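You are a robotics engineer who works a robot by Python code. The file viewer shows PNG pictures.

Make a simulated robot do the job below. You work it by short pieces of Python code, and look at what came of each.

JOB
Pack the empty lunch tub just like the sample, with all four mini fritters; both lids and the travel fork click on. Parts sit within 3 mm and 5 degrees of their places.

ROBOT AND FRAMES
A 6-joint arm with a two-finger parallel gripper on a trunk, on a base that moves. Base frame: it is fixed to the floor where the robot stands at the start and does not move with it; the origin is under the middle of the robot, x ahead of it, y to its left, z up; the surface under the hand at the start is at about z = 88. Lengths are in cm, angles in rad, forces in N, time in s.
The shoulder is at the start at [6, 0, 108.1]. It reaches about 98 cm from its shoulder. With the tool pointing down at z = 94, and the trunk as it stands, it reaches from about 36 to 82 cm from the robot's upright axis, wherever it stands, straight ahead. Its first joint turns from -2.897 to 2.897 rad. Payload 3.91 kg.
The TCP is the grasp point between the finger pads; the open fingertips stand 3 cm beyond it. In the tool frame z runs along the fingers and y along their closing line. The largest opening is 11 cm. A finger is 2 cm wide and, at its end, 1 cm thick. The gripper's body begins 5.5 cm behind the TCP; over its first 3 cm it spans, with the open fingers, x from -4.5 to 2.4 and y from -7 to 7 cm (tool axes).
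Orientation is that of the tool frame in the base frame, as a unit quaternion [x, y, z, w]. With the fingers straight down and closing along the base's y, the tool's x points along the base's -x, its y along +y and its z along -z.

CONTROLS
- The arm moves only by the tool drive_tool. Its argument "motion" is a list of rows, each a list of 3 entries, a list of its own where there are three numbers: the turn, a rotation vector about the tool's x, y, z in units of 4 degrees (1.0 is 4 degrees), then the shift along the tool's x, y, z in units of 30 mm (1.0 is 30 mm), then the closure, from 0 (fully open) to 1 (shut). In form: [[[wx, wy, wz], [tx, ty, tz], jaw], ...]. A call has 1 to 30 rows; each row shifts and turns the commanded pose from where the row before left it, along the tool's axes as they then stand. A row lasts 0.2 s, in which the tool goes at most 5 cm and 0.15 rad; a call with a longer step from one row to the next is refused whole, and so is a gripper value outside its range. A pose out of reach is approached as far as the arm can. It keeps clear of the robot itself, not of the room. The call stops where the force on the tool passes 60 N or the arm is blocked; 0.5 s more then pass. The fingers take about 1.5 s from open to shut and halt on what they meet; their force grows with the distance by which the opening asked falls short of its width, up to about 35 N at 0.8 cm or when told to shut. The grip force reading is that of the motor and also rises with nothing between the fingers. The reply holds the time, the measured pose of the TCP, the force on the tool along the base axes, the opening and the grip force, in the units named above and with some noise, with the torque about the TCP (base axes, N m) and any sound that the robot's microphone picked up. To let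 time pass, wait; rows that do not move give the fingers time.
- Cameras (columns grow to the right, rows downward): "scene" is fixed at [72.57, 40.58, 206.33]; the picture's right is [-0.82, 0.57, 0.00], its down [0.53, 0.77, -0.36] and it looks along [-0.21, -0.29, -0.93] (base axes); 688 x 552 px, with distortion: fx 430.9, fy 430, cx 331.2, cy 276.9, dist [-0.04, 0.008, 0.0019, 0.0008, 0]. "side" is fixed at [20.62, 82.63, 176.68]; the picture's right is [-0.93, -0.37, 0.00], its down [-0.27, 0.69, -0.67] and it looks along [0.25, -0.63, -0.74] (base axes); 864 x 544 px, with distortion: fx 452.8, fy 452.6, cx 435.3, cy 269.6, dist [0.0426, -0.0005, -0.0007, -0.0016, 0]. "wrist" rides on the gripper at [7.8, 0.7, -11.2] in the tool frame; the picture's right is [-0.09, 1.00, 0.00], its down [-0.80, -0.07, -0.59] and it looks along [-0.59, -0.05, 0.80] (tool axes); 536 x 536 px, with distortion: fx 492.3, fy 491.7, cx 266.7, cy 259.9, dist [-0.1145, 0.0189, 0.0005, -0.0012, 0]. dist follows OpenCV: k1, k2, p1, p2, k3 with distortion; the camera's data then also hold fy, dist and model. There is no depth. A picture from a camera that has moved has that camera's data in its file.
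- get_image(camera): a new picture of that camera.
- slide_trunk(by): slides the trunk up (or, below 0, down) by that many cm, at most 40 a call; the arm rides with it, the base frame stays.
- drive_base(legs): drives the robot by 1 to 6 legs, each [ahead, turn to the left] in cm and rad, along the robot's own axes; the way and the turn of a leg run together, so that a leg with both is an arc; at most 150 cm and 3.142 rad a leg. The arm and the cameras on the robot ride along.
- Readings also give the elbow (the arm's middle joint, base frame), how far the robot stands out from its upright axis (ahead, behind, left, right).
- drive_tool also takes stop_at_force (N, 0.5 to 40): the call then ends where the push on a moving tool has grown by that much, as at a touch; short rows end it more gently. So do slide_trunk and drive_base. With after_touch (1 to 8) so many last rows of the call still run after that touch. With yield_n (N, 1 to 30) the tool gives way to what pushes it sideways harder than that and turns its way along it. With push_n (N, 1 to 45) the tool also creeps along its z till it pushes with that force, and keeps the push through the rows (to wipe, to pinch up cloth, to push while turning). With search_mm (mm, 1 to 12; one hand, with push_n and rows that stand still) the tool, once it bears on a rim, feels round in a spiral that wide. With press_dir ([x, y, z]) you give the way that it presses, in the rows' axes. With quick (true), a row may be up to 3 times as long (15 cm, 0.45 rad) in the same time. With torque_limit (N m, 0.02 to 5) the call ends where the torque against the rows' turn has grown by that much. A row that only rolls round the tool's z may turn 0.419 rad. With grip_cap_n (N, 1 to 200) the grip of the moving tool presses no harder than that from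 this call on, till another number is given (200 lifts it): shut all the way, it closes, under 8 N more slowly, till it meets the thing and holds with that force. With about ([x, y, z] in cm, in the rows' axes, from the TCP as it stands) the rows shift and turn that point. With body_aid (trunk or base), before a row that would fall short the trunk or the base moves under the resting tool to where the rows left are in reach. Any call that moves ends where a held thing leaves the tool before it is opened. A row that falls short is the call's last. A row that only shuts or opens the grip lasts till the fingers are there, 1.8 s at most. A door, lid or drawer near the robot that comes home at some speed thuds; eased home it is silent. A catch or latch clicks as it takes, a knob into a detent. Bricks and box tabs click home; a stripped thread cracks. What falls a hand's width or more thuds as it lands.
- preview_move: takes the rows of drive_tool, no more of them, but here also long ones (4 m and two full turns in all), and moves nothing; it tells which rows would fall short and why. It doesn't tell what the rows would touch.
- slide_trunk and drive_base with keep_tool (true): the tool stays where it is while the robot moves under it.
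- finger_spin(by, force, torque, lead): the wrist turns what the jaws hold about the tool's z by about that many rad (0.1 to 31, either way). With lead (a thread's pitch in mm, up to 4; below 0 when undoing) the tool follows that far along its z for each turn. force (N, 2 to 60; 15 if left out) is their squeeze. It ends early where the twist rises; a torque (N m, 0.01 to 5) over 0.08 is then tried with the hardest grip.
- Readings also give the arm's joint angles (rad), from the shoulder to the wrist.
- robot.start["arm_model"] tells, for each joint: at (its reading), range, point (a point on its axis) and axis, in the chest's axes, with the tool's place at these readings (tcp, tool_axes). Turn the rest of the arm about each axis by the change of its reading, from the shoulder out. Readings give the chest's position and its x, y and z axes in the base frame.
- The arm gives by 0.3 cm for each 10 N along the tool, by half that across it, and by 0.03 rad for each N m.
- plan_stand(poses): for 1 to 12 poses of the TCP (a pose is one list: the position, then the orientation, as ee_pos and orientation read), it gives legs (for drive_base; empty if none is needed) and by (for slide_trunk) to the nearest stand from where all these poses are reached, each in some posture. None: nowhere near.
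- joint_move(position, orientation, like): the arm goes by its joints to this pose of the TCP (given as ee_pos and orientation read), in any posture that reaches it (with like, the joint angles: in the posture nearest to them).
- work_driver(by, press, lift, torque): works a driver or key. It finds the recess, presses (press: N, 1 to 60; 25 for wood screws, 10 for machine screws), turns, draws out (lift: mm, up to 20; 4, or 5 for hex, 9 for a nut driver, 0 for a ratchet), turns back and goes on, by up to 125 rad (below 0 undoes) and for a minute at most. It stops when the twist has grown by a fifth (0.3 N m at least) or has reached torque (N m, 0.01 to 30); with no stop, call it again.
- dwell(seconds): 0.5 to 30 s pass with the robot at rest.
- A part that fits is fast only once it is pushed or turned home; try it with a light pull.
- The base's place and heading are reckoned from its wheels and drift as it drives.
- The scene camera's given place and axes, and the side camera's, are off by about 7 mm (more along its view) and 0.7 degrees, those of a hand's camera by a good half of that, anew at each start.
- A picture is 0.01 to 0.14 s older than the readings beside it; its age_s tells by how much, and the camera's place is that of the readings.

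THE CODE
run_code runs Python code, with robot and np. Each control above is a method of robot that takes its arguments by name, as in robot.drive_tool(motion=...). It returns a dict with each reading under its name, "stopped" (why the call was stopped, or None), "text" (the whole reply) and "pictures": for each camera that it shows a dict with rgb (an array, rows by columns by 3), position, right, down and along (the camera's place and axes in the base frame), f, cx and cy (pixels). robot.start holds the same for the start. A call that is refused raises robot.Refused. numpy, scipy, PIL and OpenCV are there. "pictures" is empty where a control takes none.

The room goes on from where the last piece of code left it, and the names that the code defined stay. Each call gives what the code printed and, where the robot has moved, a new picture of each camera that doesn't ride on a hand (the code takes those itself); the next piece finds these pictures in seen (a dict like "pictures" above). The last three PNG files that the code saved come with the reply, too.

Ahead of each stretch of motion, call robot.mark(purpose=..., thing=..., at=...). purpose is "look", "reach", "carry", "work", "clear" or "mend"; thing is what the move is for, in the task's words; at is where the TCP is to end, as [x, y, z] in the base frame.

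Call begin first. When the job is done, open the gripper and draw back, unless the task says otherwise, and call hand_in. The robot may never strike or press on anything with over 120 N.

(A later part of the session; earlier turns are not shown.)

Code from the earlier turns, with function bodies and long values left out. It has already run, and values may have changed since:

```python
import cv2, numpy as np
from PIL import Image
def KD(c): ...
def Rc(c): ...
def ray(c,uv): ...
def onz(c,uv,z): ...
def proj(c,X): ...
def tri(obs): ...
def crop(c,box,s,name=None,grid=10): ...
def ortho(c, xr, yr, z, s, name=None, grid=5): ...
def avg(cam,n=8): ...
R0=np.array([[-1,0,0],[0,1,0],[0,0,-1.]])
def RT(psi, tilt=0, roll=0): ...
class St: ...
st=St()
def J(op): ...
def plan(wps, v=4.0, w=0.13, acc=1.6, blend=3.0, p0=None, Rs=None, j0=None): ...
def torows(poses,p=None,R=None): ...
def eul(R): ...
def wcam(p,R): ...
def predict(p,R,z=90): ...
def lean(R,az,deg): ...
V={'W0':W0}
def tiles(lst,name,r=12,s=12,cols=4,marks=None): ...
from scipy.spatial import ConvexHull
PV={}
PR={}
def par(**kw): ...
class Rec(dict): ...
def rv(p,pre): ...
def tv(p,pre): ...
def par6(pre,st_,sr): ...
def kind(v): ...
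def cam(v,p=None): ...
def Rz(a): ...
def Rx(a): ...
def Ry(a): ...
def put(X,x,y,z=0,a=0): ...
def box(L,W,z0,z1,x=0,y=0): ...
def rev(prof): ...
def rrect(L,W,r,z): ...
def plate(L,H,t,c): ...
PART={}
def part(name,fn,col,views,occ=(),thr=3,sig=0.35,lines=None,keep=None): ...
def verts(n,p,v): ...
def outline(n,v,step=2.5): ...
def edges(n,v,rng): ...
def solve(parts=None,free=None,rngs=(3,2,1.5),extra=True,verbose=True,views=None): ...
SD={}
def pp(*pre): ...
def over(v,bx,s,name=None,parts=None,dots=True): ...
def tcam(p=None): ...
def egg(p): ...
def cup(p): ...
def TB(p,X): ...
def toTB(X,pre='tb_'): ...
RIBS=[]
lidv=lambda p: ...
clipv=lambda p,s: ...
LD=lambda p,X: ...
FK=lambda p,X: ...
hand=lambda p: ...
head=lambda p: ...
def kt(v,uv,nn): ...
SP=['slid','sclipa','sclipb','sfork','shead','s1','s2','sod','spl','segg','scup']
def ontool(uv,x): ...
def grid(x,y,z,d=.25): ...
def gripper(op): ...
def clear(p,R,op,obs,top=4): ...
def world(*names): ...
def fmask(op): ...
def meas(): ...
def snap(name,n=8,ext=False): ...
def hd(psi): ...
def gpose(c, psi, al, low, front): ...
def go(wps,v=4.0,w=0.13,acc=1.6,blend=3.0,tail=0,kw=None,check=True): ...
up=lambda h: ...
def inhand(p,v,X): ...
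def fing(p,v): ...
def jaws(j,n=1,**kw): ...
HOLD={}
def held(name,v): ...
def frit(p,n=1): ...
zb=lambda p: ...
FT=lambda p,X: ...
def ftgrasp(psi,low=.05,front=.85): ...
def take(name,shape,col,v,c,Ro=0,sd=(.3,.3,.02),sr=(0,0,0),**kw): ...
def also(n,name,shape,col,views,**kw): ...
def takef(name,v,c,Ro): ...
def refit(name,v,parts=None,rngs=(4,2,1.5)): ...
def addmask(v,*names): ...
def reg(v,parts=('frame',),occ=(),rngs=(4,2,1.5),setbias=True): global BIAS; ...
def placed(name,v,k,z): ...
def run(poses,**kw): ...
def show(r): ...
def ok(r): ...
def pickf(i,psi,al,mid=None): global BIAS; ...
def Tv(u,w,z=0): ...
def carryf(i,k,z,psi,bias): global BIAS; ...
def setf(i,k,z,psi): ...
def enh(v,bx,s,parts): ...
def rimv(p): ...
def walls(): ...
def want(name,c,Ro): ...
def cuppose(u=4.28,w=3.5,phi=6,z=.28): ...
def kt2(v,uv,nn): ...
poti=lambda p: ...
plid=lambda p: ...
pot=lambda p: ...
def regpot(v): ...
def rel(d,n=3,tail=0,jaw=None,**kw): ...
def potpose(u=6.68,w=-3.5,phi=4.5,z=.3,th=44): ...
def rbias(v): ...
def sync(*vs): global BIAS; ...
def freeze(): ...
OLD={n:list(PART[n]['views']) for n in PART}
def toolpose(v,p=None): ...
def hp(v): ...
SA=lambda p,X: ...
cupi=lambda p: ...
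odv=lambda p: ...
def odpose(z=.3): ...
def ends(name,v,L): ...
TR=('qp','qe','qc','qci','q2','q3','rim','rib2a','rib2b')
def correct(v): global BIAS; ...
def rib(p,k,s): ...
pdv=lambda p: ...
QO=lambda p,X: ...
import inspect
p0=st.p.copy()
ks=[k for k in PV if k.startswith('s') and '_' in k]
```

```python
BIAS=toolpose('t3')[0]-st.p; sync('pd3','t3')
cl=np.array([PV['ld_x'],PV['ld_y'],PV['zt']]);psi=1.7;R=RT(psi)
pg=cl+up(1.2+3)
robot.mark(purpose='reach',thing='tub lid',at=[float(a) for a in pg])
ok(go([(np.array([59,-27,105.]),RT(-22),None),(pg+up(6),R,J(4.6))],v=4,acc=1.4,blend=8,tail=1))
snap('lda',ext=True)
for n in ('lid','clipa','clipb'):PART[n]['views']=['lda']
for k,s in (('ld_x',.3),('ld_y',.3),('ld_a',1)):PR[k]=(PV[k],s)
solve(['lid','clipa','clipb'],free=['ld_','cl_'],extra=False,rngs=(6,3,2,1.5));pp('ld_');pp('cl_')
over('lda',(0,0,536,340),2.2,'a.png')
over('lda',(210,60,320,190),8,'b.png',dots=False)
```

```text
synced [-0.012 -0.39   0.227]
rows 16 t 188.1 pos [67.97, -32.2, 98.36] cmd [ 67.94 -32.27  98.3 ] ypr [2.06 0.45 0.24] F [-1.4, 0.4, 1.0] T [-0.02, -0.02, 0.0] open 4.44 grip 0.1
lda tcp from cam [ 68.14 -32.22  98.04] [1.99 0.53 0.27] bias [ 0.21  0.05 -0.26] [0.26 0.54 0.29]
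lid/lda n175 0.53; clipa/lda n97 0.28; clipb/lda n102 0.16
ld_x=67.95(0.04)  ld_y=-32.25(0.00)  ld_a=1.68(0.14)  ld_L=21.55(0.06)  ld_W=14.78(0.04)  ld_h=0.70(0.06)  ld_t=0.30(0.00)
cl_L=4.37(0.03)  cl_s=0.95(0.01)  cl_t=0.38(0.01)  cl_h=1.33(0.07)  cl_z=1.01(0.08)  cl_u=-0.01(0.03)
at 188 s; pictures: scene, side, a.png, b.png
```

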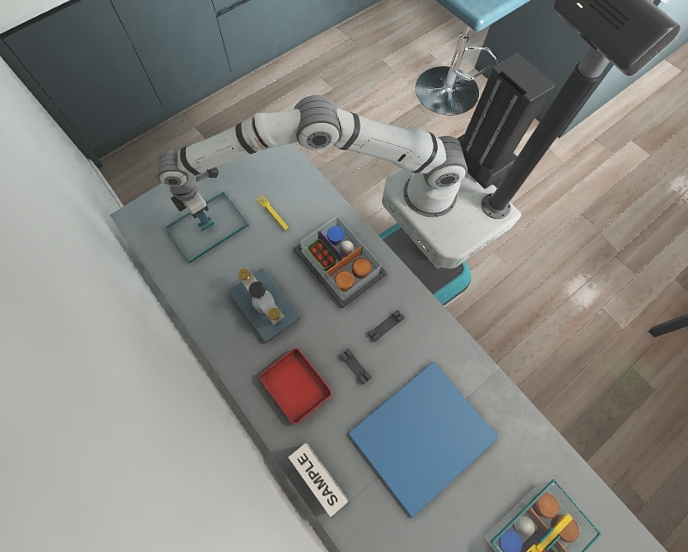

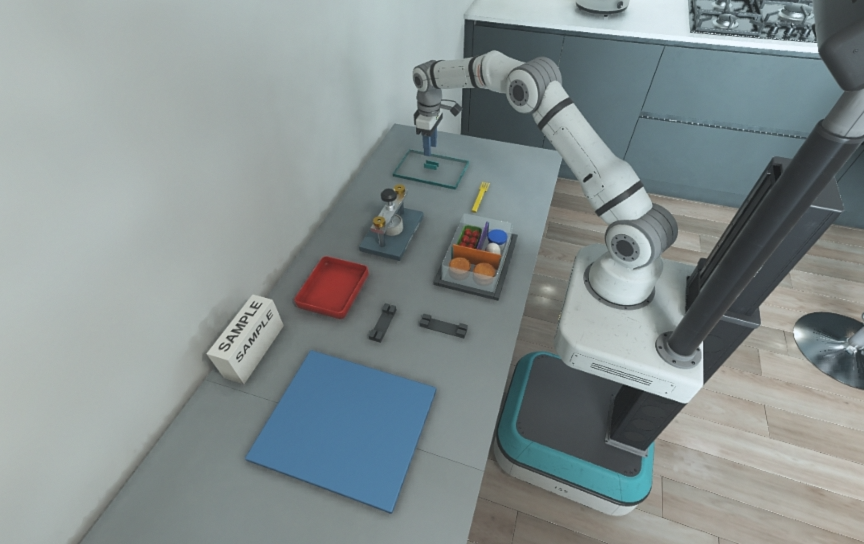

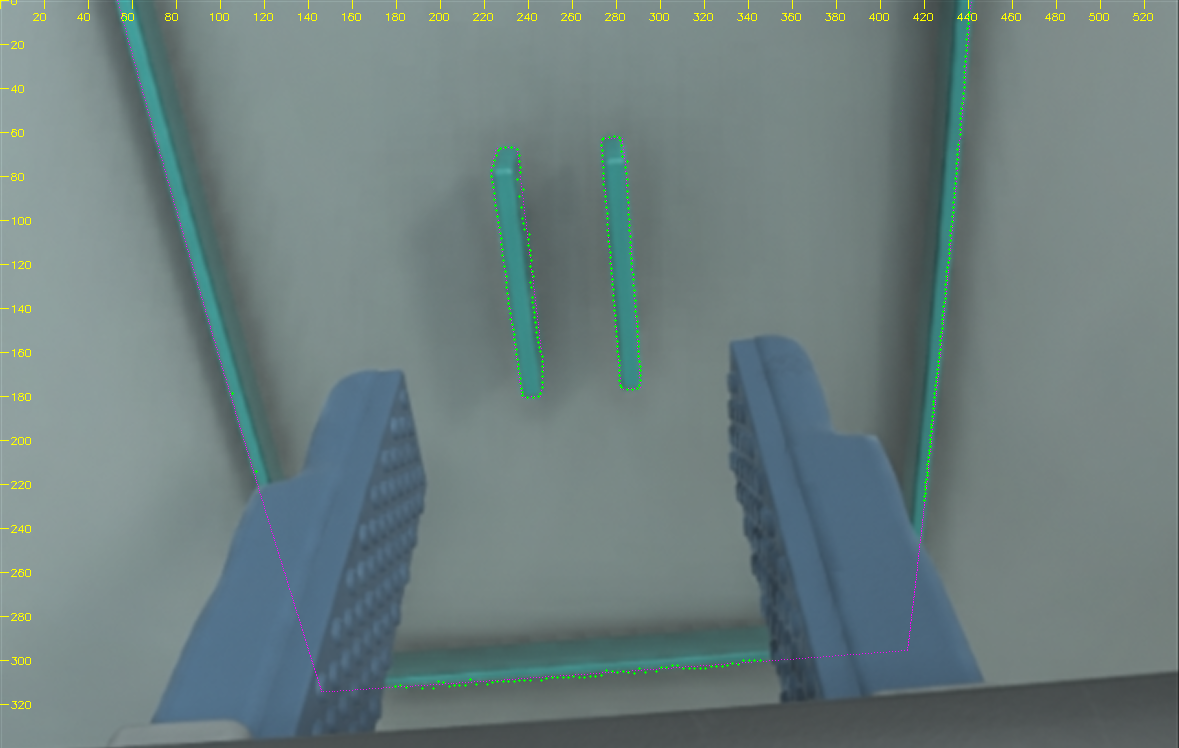

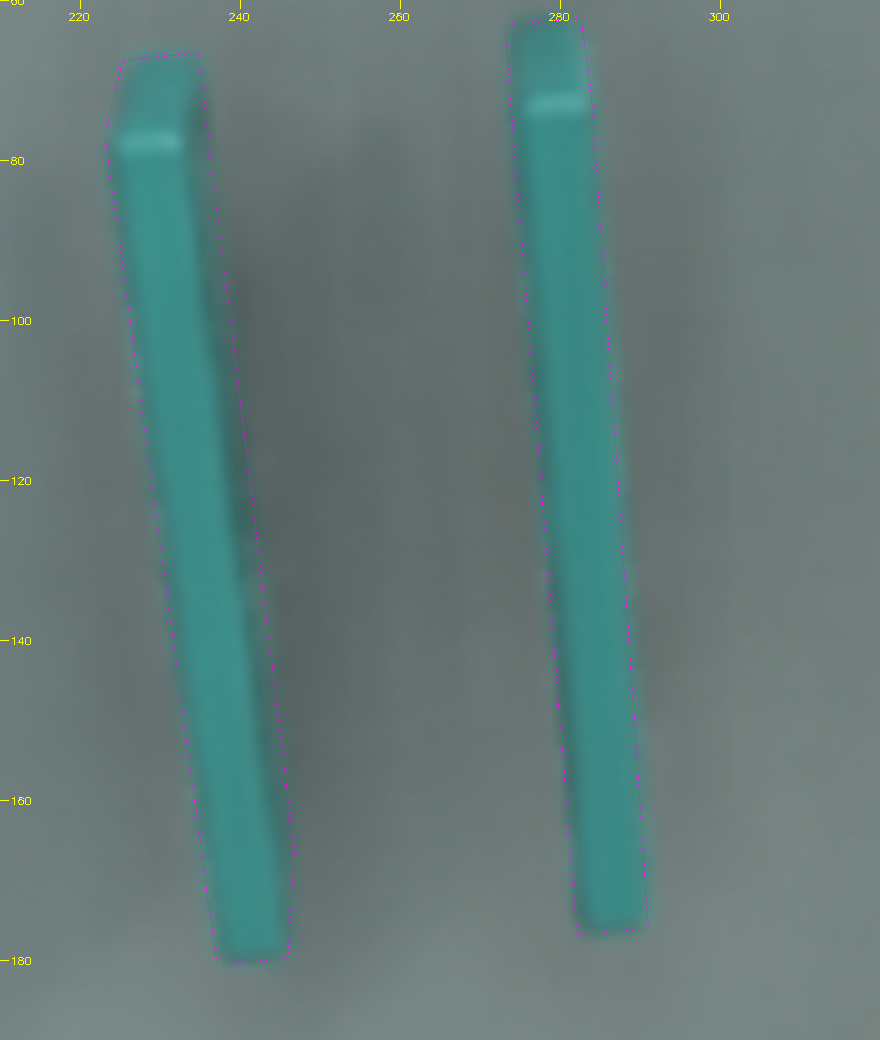

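```python
solve(['lid','clipa','clipb'],free=['ld_','cl_','lda.'],extra=False,rngs=(2,1.5));pp('ld_');pp('cl_');pp('lda.')
correct('lda')
cl=np.array([PV['ld_x'],PV['ld_y'],PV['zt']]);psi=PV['ld_a'];R=RT(psi)
pg=cl+up(1.13+3)
r=go([(pg,R,J(3.4))],v=1.5,acc=.45,tail=1)
snap('ldb')
for n in ('lid','clipa','clipb'):PART[n]['views']=['lda','ldb']
solve(['lid','clipa','clipb'],free=['ldb.'],extra=False,rngs=(6,3,2))
solve(['lid','clipa','clipb'],free=['ld_','cl_','lda.','ldb.'],extra=False,rngs=(3,2,1.5));pp('ld_');pp('cl_');pp('ldb.')
print(toolpose('ldb')[0]-LD(PV,np.zeros((1,3))),eul(toolpose('ldb')[1]))
over('ldb',(0,0,536,340),2.2,'a.png')
```

```text
lid/lda n193 0.29; clipa/lda n95 0.27; clipb/lda n102 0.15
ld_x=67.95(0.10)  ld_y=-32.25(0.09)  ld_a=1.68(0.17)  ld_L=21.54(0.06)  ld_W=14.80(0.04)  ld_h=0.70(0.07)  ld_t=0.30(0.00)
cl_L=4.37(0.04)  cl_s=0.95(0.01)  cl_t=0.38(0.01)  cl_h=1.35(0.07)  cl_z=1.03(0.08)  cl_u=-0.00(0.03)
lda.tx=-0.00(0.09)  lda.ty=-0.00(0.09)  lda.tz=0.07(0.07)  lda.rx=0.01(0.10)  lda.ry=0.01(0.10)  lda.rz=-0.00(0.10)
synced [0.265 0.546 0.288]
rows 9 t 190.0 pos [67.82, -32.23, 92.44] cmd [ 67.95 -32.25  92.23] ypr [ 1.38 -0.45 -0.46] F [-0.2, -0.3, 0.1] T [-0.03, -0.01, -0.02] open 3.43 grip 0.0
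ldb tcp from cam [ 67.87 -32.33  92.33] [ 1.27 -0.41 -0.42] bias [-0.07 -0.08  0.1 ] [-0.41 -0.42 -0.41]
lid/lda n208 0.30; lid/ldb n277 0.18; clipa/lda n102 0.29; clipa/ldb n127 0.37; clipb/lda n102 0.16; clipb/ldb n126 0.26
lid/lda n178 0.34; lid/ldb n277 0.14; clipa/lda n87 0.22; clipa/ldb n126 0.17; clipb/lda n102 0.15; clipb/ldb n126 0.20
ld_x=67.92(0.08)  ld_y=-32.26(0.06)  ld_a=1.67(0.11)  ld_L=21.54(0.06)  ld_W=14.81(0.04)  ld_h=0.74(0.06)  ld_t=0.30(0.00)
cl_L=4.35(0.03)  cl_s=0.95(0.00)  cl_t=0.38(0.01)  cl_h=1.43(0.05)  cl_z=1.01(0.07)  cl_u=0.00(0.03)
ldb.tx=0.04(0.06)  ldb.ty=0.02(0.06)  ldb.tz=-0.05(0.05)  ldb.rx=0.01(0.08)  ldb.ry=-0.01(0.10)  ldb.rz=0.01(0.09)
[[-0.003 -0.046  4.179]] [ 1.28 -0.42 -0.41]
at 190 s; pictures: scene, side, a.png
```

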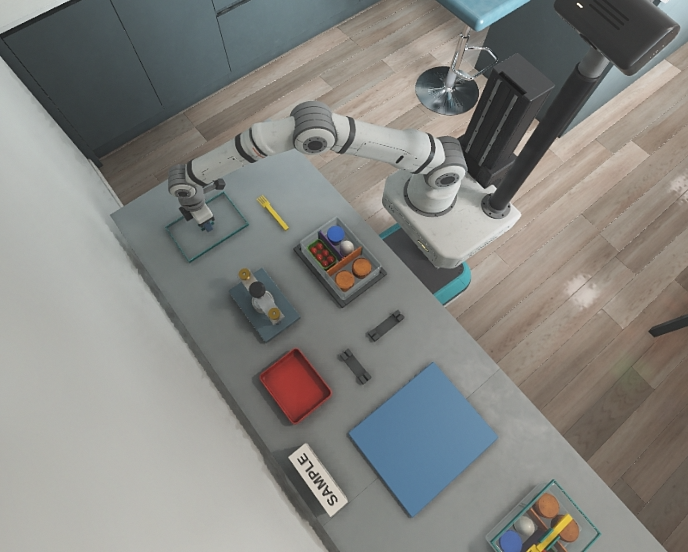

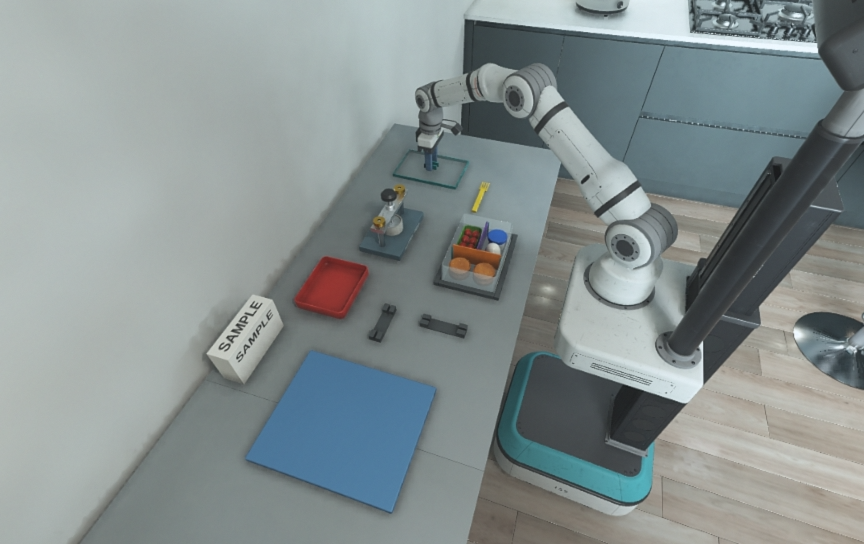

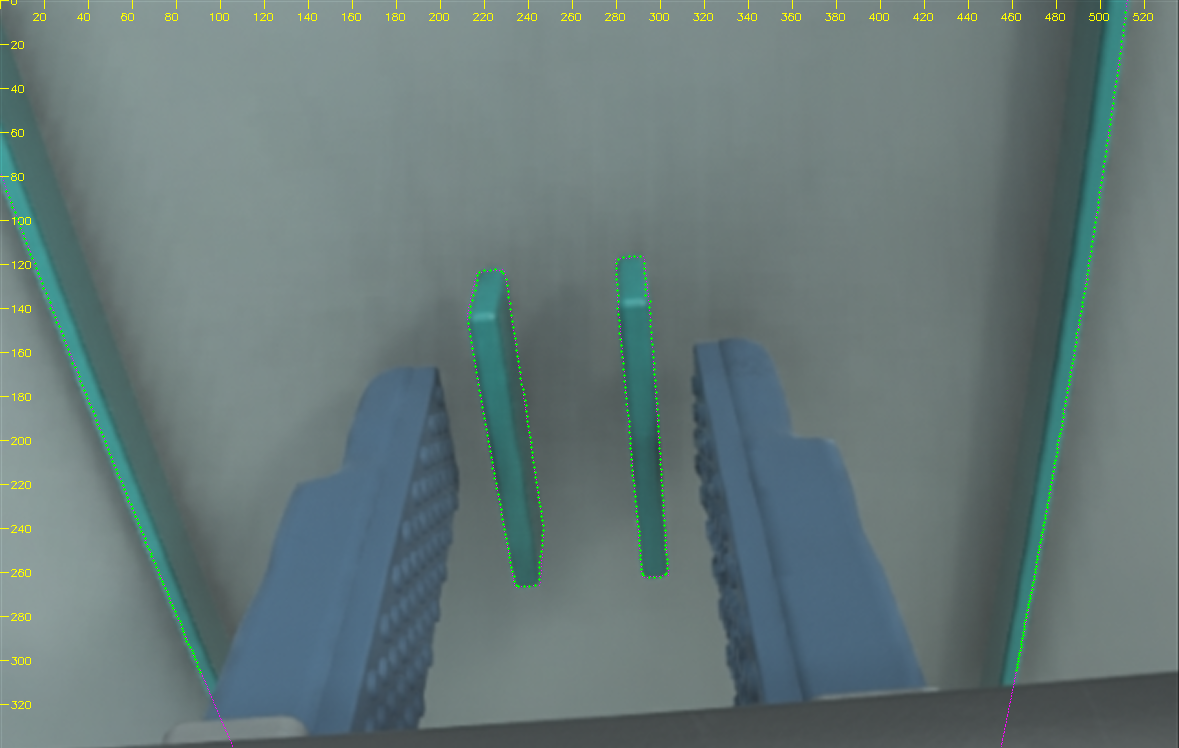

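```python
r=jaws(1.,grip_cap_n=200)
snap('ldc')
for n in ('lid','clipa','clipb'):PART[n]['views']=[]
teal=(-1,-.1,-.1)
cl=np.array([PV['ld_x'],PV['ld_y'],PV['zt']])
take('ht',lidv,teal,'ldc',cl,PV['ld_a'],sd=(.15,.15,.08),sr=(.4,.2,.6))
also('hta','ht',lambda p:clipv(p,1),teal,['ldc']);also('htb','ht',lambda p:clipv(p,-1),teal,['ldc'])
refit('ht','ldc',rngs=(6,3,2,1.5))
print(HOLD['ht'](PV)[0], eul(HOLD['ht'](PV)[1]))
over('ldc',(0,0,536,340),2.2,'a.png',parts=['ht','hta','htb'])
ctl=np.array(TB(PV,[0,0,5.85])).reshape(3)
pt,Rt=want('ht',ctl,PV['tb_a']);print(pt,eul(Rt))
BIAS=toolpose('ldc')[0]-st.p
p0=st.p+BIAS
wp=[(p0+up(4),None,None),(np.array([47,-23,pt[2]+4]),RT(-60),None),(pt+up(4),Rt,None),(pt+up(1.3),Rt,None)]
ps=plan(wp,v=3.5,acc=1.,blend=[3,9,2.])
press=np.r_[box(5,19.5,88,100,66.9,-.1),box(5,5,88,104,66.9,0)]
eq=ConvexHull(press).equations
g=np.array([[a,b,0] for a in np.linspace(-10.8,10.8,12) for b in np.linspace(-7.45,7.45,9)])
h,Rh=HOLD['ht'](PV)
for p,R,j in ps:
    X=(g@Rh.T+h)@R.T+p
    print(np.round(p,1),round(eul(R)[0]),'press',round((X@eq[:,:3].T+eq[:,3]).max(1).min(),1),'low',round(X[:,2].min()-PV['zt'],1))
```

```text
t 190.8 pos [67.84, -32.27, 92.48] cmd [ 67.95 -32.25  92.23] ypr [ 1.38 -0.45 -0.46] F [-0.5, 0.6, 0.3] T [0.04, 0.0, 0.01] open 2.22 grip 35.7
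    ['mean force: [0.06, -0.15, 0.0]']
ldc tcp from cam [ 67.88 -32.37  92.2 ] [ 1.33 -0.3  -0.42] bias [-0.07 -0.12 -0.03] [-0.41 -0.32 -0.35]
ht/ldc n295 0.11; hta/ldc n82 0.15; htb/ldc n91 0.23
ht_tx=-0.07(0.01)  ht_ty=-0.12(0.00)  ht_tz=-0.01(0.01)  ht_rx=-0.00(0.06)  ht_ry=0.13(0.12)  ht_rz=0.01(0.06)
[0.043 0.014 4.114] [-0.35  0.43 -0.42]
[41.362  1.306 98.061] [-87.52  -0.43  -0.42]
[ 67.9 -32.3  92.8] 2 press 14.6 low 0.5
[ 67.8 -32.3  94.3] 1 press 14.6 low 1.9
[ 67.1 -32.   96. ] -1 press 14.6 low 3.6
[ 64.9 -31.   97. ] -7 press 12.5 low 4.7
[ 62.4 -29.9  97.7] -14 press 10.7 low 5.4
[ 60.  -28.8  98.4] -22 press 9.5 low 6.1
[ 57.5 -27.7  99.1] -29 press 8.9 low 6.8
[ 55.1 -26.6  99.8] -36 press 9.0 low 7.5
[ 52.6 -25.5 100.5] -43 press 8.9 low 8.1
[ 50.4 -24.  101.1] -50 press 8.9 low 8.7
[ 48.6 -22.1 101.5] -56 press 9.1 low 9.2
[ 47.  -19.8 101.8] -62 press 9.4 low 9.5
[ 45.8 -17.1 102. ] -66 press 9.8 low 9.7
[ 44.9 -13.9 102.1] -70 press 9.8 low 9.8
[ 44.1 -10.6 102.1] -74 press 10.1 low 9.8
[ 43.4  -7.3 102.1] -78 press 11.4 low 9.8
[ 42.6  -4.  102.1] -82 press 12.8 low 9.8
[ 41.8  -0.6 102.1] -85 press 14.2 low 9.8
[ 41.4   1.1 101.2] -87 press 15.0 low 9.0
[41.4  1.3 99.9] -88 press 15.1 low 7.7
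[41.4  1.3 99.4] -88 press 15.1 low 7.1
at 191 s; pictures: scene, side, a.png
```

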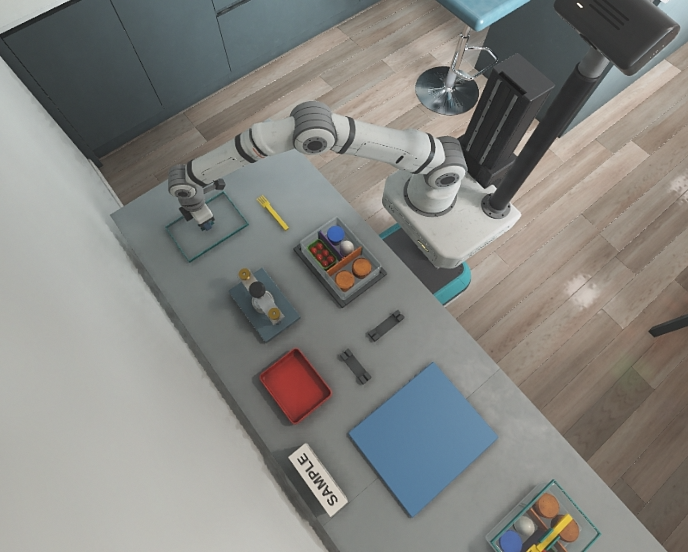

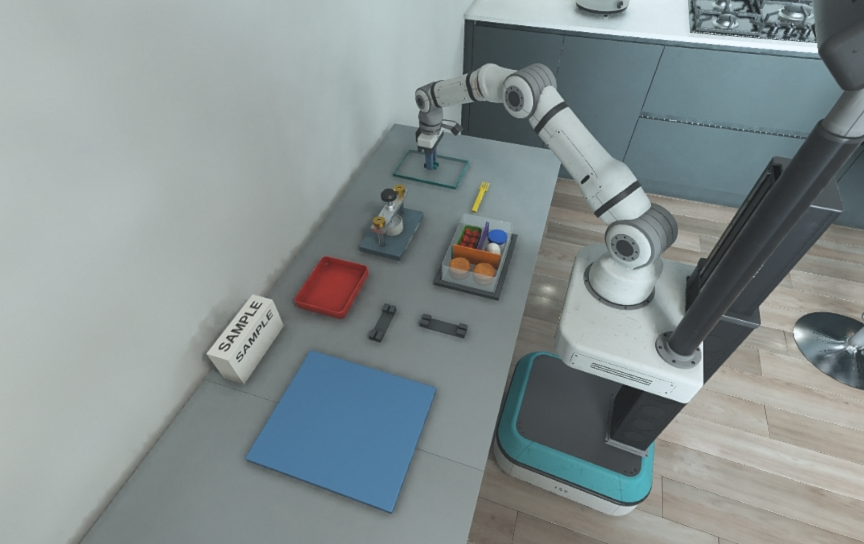

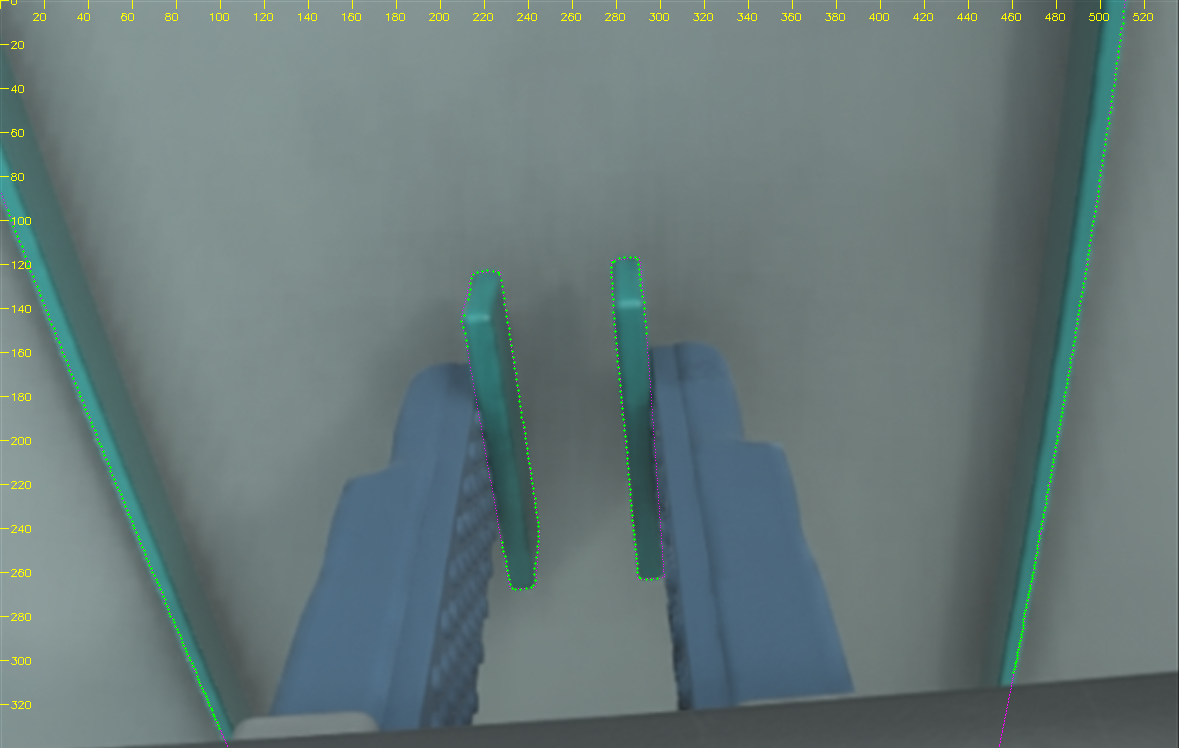

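```python
robot.mark(purpose='carry',thing='tub lid',at=[float(a) for a in pt])
wp[-1]=(pt+up(1.6),Rt,None)
BIAS=np.zeros(3)
ok(go(wp,v=3.5,acc=1.,blend=[3,9,2.],tail=1))
snap('ld1',ext=True)
refit('ht','ld1',rngs=(6,3,2,1.5))
print(HOLD['ht'](PV)[0], eul(HOLD['ht'](PV)[1]))
over('ld1',(0,0,536,340),2.2,'a.png',parts=['ht','hta','htb']+list(TR)+['qo','qv'],dots=False)
```

```text
rows 22 t 195.4 pos [41.34, 1.36, 99.66] cmd [41.36  1.31 99.66] ypr [-87.57  -0.56  -0.26] F [-0.6, -0.7, -0.8] T [0.0, -0.01, 0.01] open 2.22 grip 35.1
ld1 tcp from cam [41.28  1.3  99.38] [-87.84  -0.58  -0.05] bias [-0.08 -0.01 -0.28] [-0.14 -0.38 -0.32]
ht/ld1 n294 0.10; hta/ld1 n76 0.33; htb/ld1 n59 0.21
ht_tx=-0.08(0.01)  ht_ty=-0.12(0.00)  ht_tz=0.02(0.01)  ht_rx=-0.10(0.06)  ht_ry=0.04(0.12)  ht_rz=-0.02(0.06)
[0.06  0.016 4.079] [-0.32  0.34 -0.33]
at 195 s; pictures: scene, side, a.png
```

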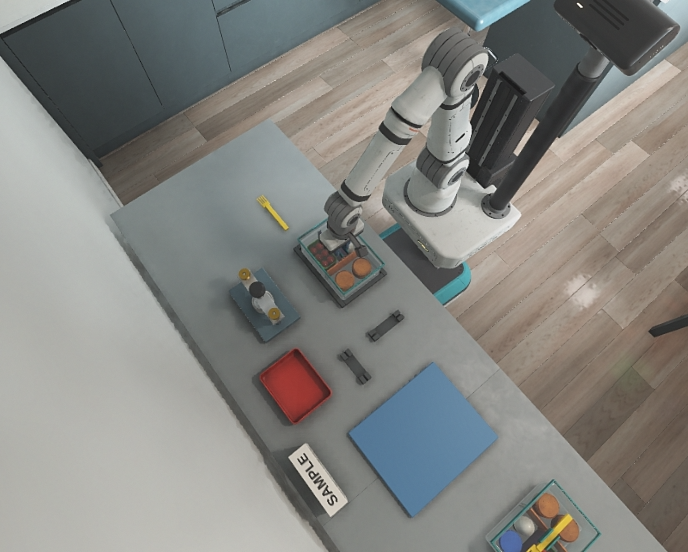

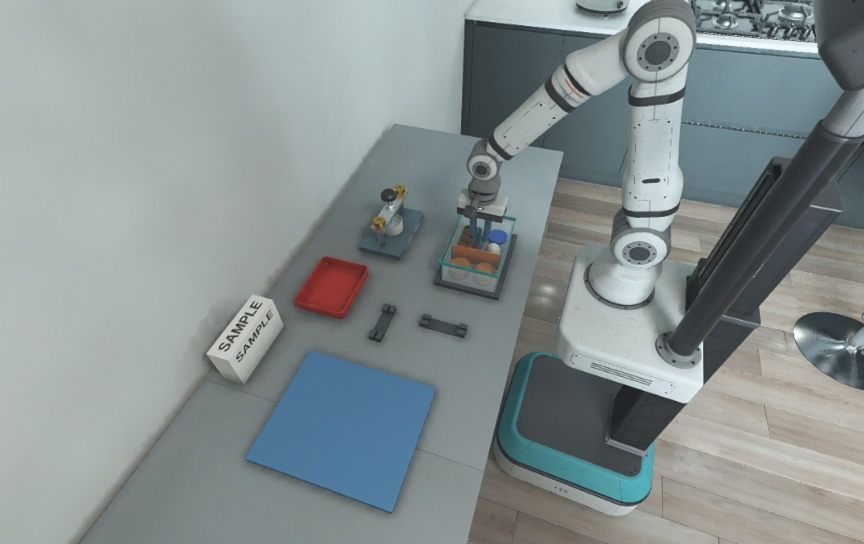

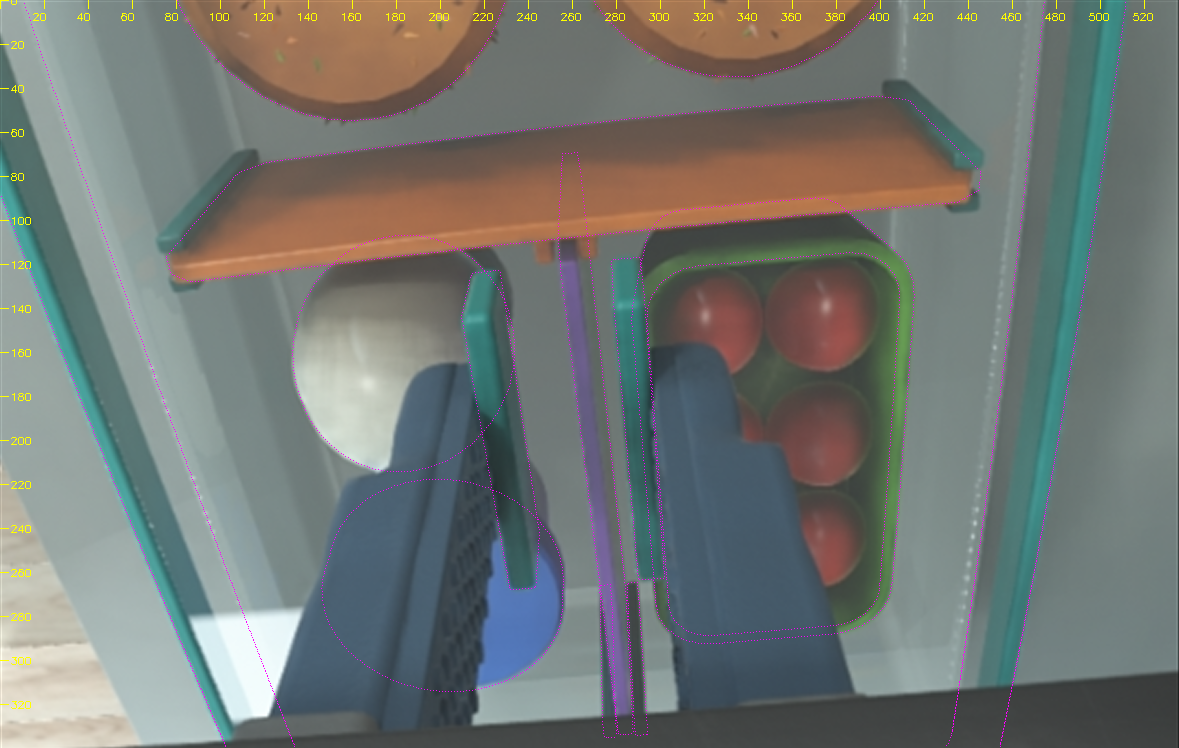

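```python
print(RIBS)
HT=['hta','htb']
def lidpose(v):
    c,Ro=held('ht',v)
    X=toTB(box(PV['ld_L'],PV['ld_W'],0,0)[:4]@Ro.T+c)
    print('centre',np.round(toTB([c]),2),'yaw/pitch/roll',np.round(np.array(eul(Ro@R0))-[PV['tb_a'],0,0],2));print(np.round(X-box(PV['ld_L'],PV['ld_W'],0,0)[:4],2))
def regl(v):
    for n in ('qo','qv'):
        if v not in PART[n]['views']:PART[n]['views'].append(v);PART[n]['occ']+=[(o,v) for o in HT+(['qo'] if n=='qv' else [r for r in RIBS if not r.startswith('rib2')])]
    reg(v,('qe','qc','qci','q2','q3','rim','qo','qv','qp'),occ=HT+['qo'],rngs=(5,3,2,1.5))
regl('ld1');lidpose('ld1')
over('ld1',(0,0,536,340),2.2,'a.png',parts=['ht','hta','htb']+list(TR)+['qo','qv']+list(RIBS))
```

```text
['rib0a', 'rib0b', 'rib1a', 'rib1b', 'rib2a', 'rib2b']
qe/ld1 n35 0.33; qc/ld1 n86 0.25; qci/ld1 n114 0.52; q2/ld1 n81 0.30; q3/ld1 n60 0.13; rim/ld1 n96 0.77; qo/ld1 n184 0.29; qv/ld1 n83 0.30; qp/ld1 n28 0.92
ld1.tx=-0.01(0.01)  ld1.ty=0.00(0.01)  ld1.tz=-0.03(0.01)  ld1.rx=0.03(0.06)  ld1.ry=-0.06(0.07)  ld1.rz=0.17(0.03)
bias [-0.09 -0.01 -0.32] [-0.11 -0.43 -0.15]
centre [[-0.   -0.06  7.17]] yaw/pitch/roll [-0.18 -0.21  0.33]
[[ 0.02 -0.09  7.25]
 [ 0.02 -0.03  7.17]
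 [-0.03 -0.03  7.09]
 [-0.03 -0.09  7.17]]
at 195 s; pictures: a.png
```

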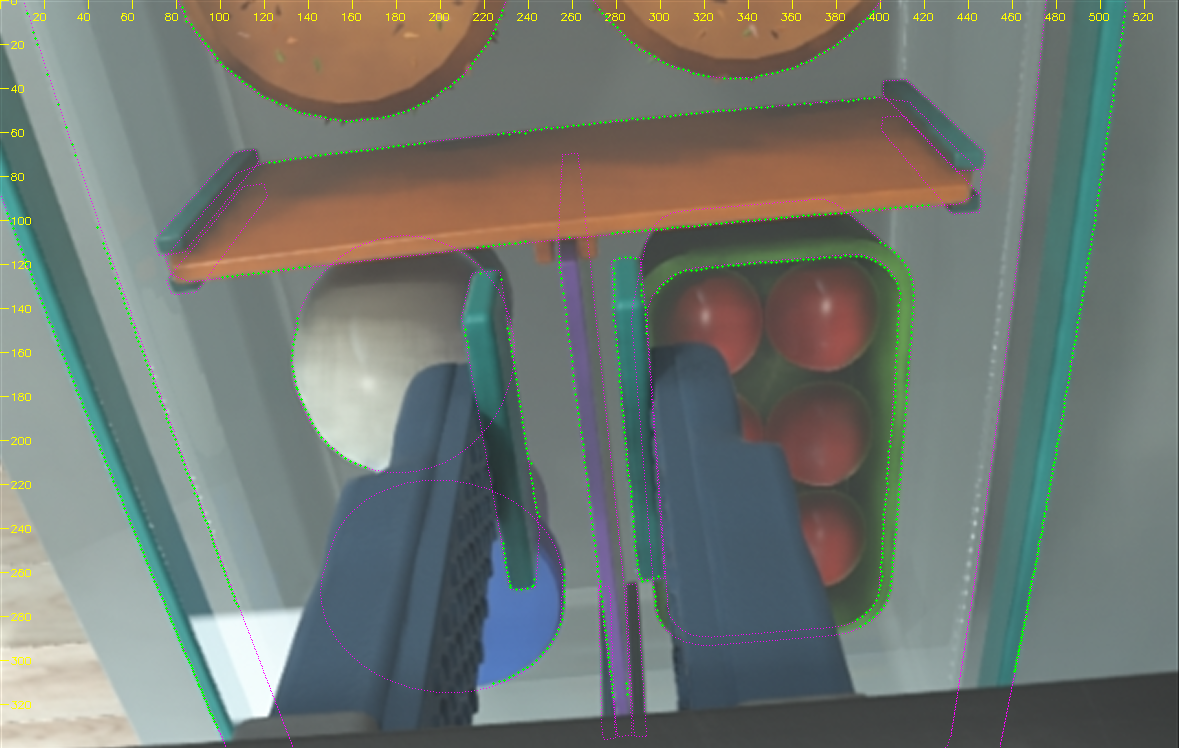

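```python
p1=st.p+np.array([.035,0,-(7.17-5.85+.35)])
BIAS=np.zeros(3)
r=go([(p1,None,None)],v=.25,acc=.12,tail=2,kw=dict(stop_at_force=7))
print(r['text'][-500:])
snap('ld2')
refit('ht','ld2',rngs=(4,2,1.5))
regl('ld2');lidpose('ld2')
over('ld2',(0,0,536,340),2.2,'a.png',parts=['ht','hta','htb','rim'],dots=False)
```

```text
rows 11 t 197.7 pos [41.21, 1.44, 98.27] cmd [41.4   1.31 97.99] ypr [-87.57  -0.48  -0.33] F [0.4, -1.1, 0.3] T [0.06, 0.07, -0.01] open 2.22 grip 34.8
    ["stopped in row 9: the force on the tool changed by as much as was asked; the commanded pose now lies on the row's line, as far along as the tool got"]
, -0.014, 0.623, 1.587]
elbow: [16.64, 0.71, 146.77]
joints allow a turn about the tool's z of: [1.396, -4.538]
trunk travel left (down, up): [-50.6, 10.4]
robot x, y, heading: [0.19, -0.01, -0.003]
stands out: [47.0, 26.0, 26.3, 26.3]
chest position: [-0.01, 0.01, 108.08]
chest axes: [[1.0, 0.0, -0.0001], [0.0, 1.0, 0.0001], [0.0001, -0.0001, 1.0]]
stopped in row 9: the force on the tool changed by as much as was asked; the commanded pose now lies on the row's line, as far along as the tool got
ld2 tcp from cam [41.23  1.35 98.23] [-87.64  -0.55  -0.16] bias [-0.17  0.04 -0.05] [-0.11 -0.27 -0.12]
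ht/ld2 n295 0.12; hta/ld2 n78 0.27; htb/ld2 n78 0.19
ht_tx=-0.08(0.01)  ht_ty=-0.12(0.00)  ht_tz=0.01(0.01)  ht_rx=-0.18(0.06)  ht_ry=0.02(0.12)  ht_rz=-0.01(0.06)
qe/ld2 n30 0.46; qc/ld2 n97 0.22; qci/ld2 n118 0.51; q2/ld2 n92 0.23; q3/ld2 n73 0.17; rim/ld2 n81 0.90; qo/ld2 n179 0.23; qv/ld2 n72 0.26; qp/ld2 n20 0.71
ld2.tx=0.07(0.01)  ld2.ty=-0.03(0.01)  ld2.tz=-0.09(0.01)  ld2.rx=0.17(0.06)  ld2.ry=-0.08(0.06)  ld2.rz=0.02(0.03)
bias [-0.09  0.01 -0.14] [ 0.06 -0.35 -0.09]
centre [[-0.03 -0.04  5.94]] yaw/pitch/roll [-0.11 -0.06  0.17]
[[-0.02 -0.06  5.98]
 [-0.02 -0.02  5.95]
 [-0.05 -0.02  5.91]
 [-0.05 -0.06  5.93]]
at 198 s; pictures: scene, side, a.png
```

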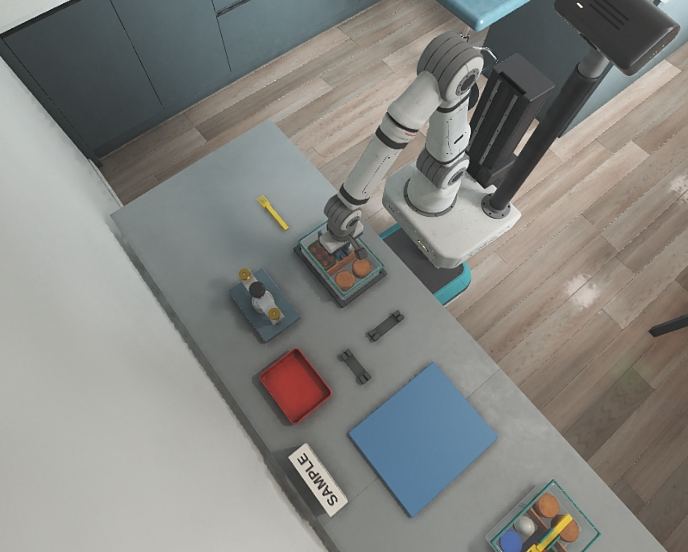

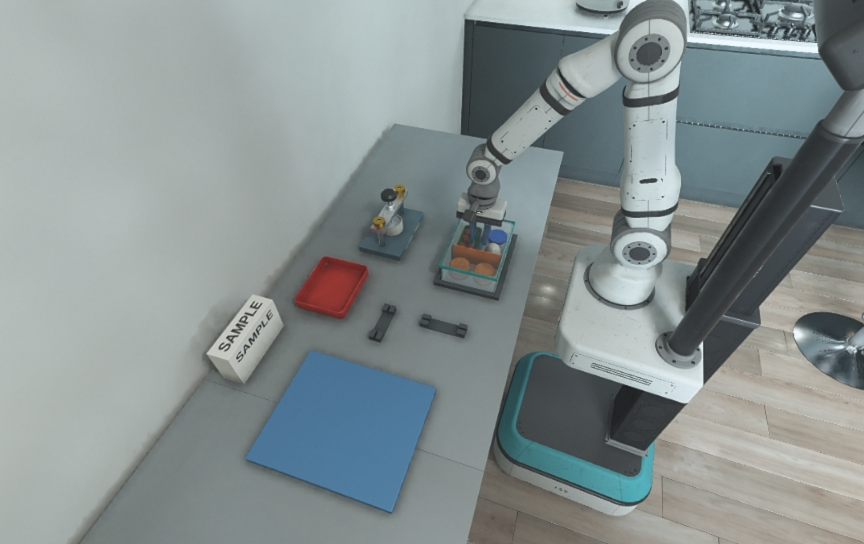

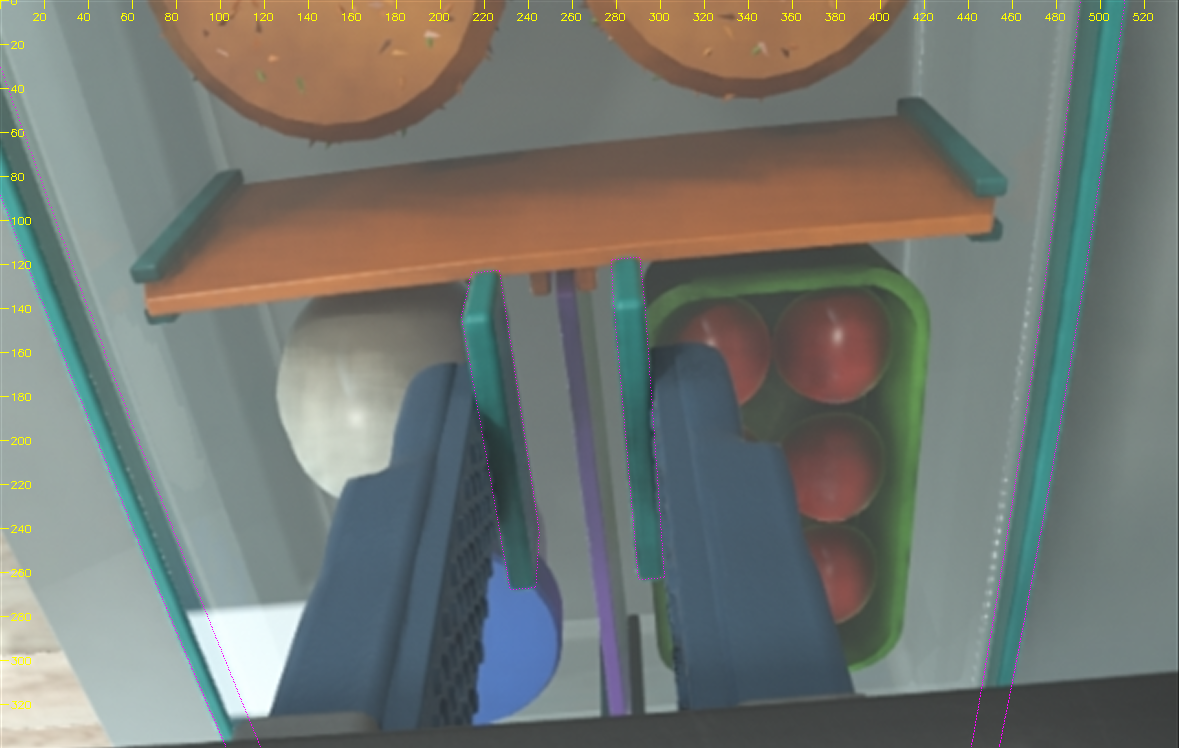

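```python
robot.mark(purpose='work',thing='tub lid',at=[float(a) for a in st.p-up(.2)])
pc=st.p.copy()
r=rel([0,0,-1.0],n=5,tail=3)
print(r['text'][-200:])
if 'snap' not in r['text'] and 'click' not in r['text'] and not r['stopped'] and r['ft_force'][2]<22:
    r=rel([0,0,-.6],n=3,tail=3);print(r['text'][-200:])
```

```text
t 199.4 pos [41.28, 1.37, 98.15] cmd [41.39  1.31 97.27] ypr [-87.57  -0.48  -0.17] F [-0.6, -1.3, 24.2] T [0.1, 0.15, 0.07] open 2.22 grip 35.1
    ['mean force: [-1.15, -1.62, 24.45]', 'heard: snap']
, y, heading: [0.19, -0.01, -0.003]
stands out: [47.0, 26.0, 26.3, 26.3]
chest position: [-0.17, 0.04, 108.16]
chest axes: [[1.0, 0.0, 0.0012], [0.0, 1.0, 0.0002], [-0.0012, -0.0002, 1.0]]
heard: snap
at 199 s; pictures: scene, side
```

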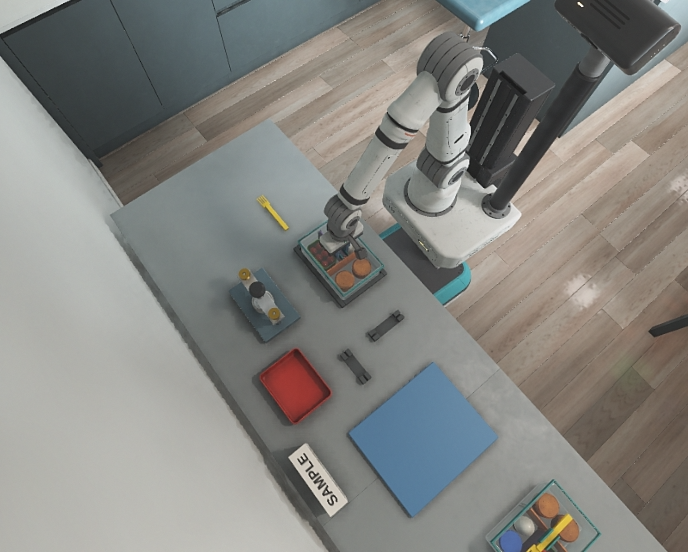

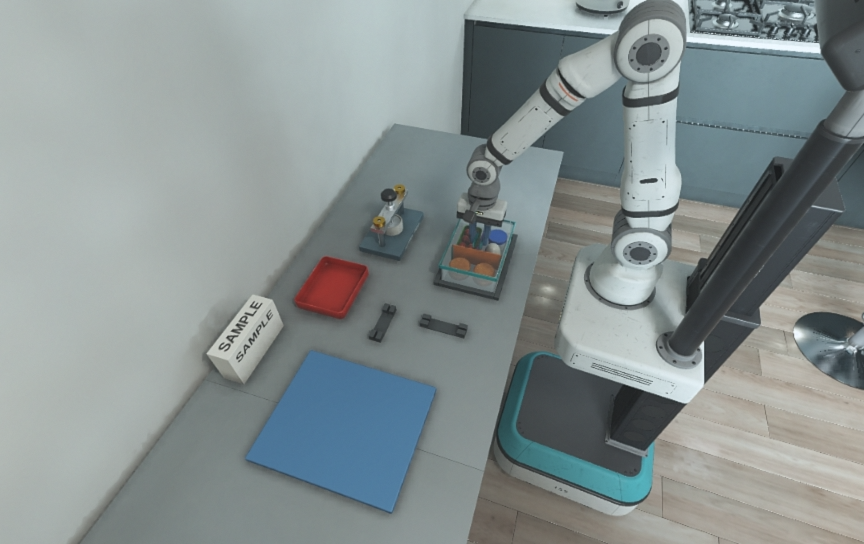

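```python
snap('ld3')
robot.mark(purpose='work',thing='tub lid',at=[float(a) for a in pc+up(.1)])
r=rel(pc+up(.1)-st.p,n=5,tail=4)
snap('ld4')
for v in ('ld3','ld4'):
    refit('ht',v,rngs=(4,2,1.5));regl(v);lidpose(v)
d=np.abs(V['ld3']['rgb'].astype(int)-V['ld4']['rgb'].astype(int))
Image.fromarray(crop(np.clip(d*4,0,255).astype(np.uint8),(0,0,536,340),2,grid=0)).save('a.png')
```

```text
ld3 tcp from cam [41.36  1.33 98.09] [-87.65  -0.36  -0.01] bias [-0.03  0.02  0.82] [ 0.08 -0.4  -0.12]
t 201.3 pos [41.31, 1.39, 98.18] cmd [41.39  1.31 98.37] ypr [-87.57  -0.57  -0.09] F [0.1, 0.3, -5.7] T [0.05, -0.05, -0.01] open 2.22 grip 35.2
    ['mean force: [-0.2, 0.03, -5.59]']
ld4 tcp from cam [41.21  1.24 98.1 ] [-87.63  -0.59  -0.09] bias [-0.18 -0.06 -0.27] [-0.15 -0.33 -0.1 ]
ht/ld3 n294 0.11; hta/ld3 n78 0.26; htb/ld3 n79 0.17
ht_tx=-0.08(0.01)  ht_ty=-0.13(0.00)  ht_tz=0.01(0.01)  ht_rx=-0.50(0.06)  ht_ry=0.06(0.12)  ht_rz=-0.07(0.06)
qe/ld3 n32 0.47; qc/ld3 n98 0.21; qci/ld3 n120 0.54; q2/ld3 n94 0.24; q3/ld3 n72 0.20; rim/ld3 n91 0.83; qo/ld3 n174 0.22; qv/ld3 n69 0.28; qp/ld3 n20 0.79
ld3.tx=-0.05(0.01)  ld3.ty=-0.06(0.01)  ld3.tz=-0.09(0.01)  ld3.rx=0.09(0.06)  ld3.ry=-0.11(0.06)  ld3.rz=0.11(0.03)
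bias [-0.08 -0.04 -0.38] [ 0.17 -0.52 -0.01]
centre [[ 0.01 -0.03  5.81]] yaw/pitch/roll [-0.09  0.08  0.03]
[[ 0.02 -0.04  5.8 ]
 [ 0.02 -0.01  5.83]
 [ 0.   -0.01  5.82]
 [ 0.   -0.04  5.79]]
ht/ld4 n294 0.11; hta/ld4 n78 0.21; htb/ld4 n72 0.21
ht_tx=-0.08(0.01)  ht_ty=-0.14(0.00)  ht_tz=0.01(0.01)  ht_rx=-0.46(0.06)  ht_ry=0.06(0.12)  ht_rz=-0.07(0.06)
qe/ld4 n13 0.10; qc/ld4 n101 0.14; qci/ld4 n111 0.58; q2/ld4 n93 0.19; q3/ld4 n73 0.18; rim/ld4 n7 0.18; qo/ld4 n193 0.22; qv/ld4 n72 0.16; qp/ld4 n27 0.54
ld4.tx=0.11(0.01)  ld4.ty=0.05(0.01)  ld4.tz=-0.05(0.01)  ld4.rx=0.19(0.06)  ld4.ry=-0.04(0.06)  ld4.rz=0.02(0.03)
bias [-0.07 -0.01 -0.32] [ 0.04 -0.38 -0.08]
centre [[-0.   -0.03  5.86]] yaw/pitch/roll [-0.16 -0.05 -0.08]
[[ 0.02 -0.06  5.86]
 [ 0.02  0.    5.84]
 [-0.03  0.    5.86]
 [-0.03 -0.06  5.88]]
at 201 s; pictures: scene, side, a.png
```

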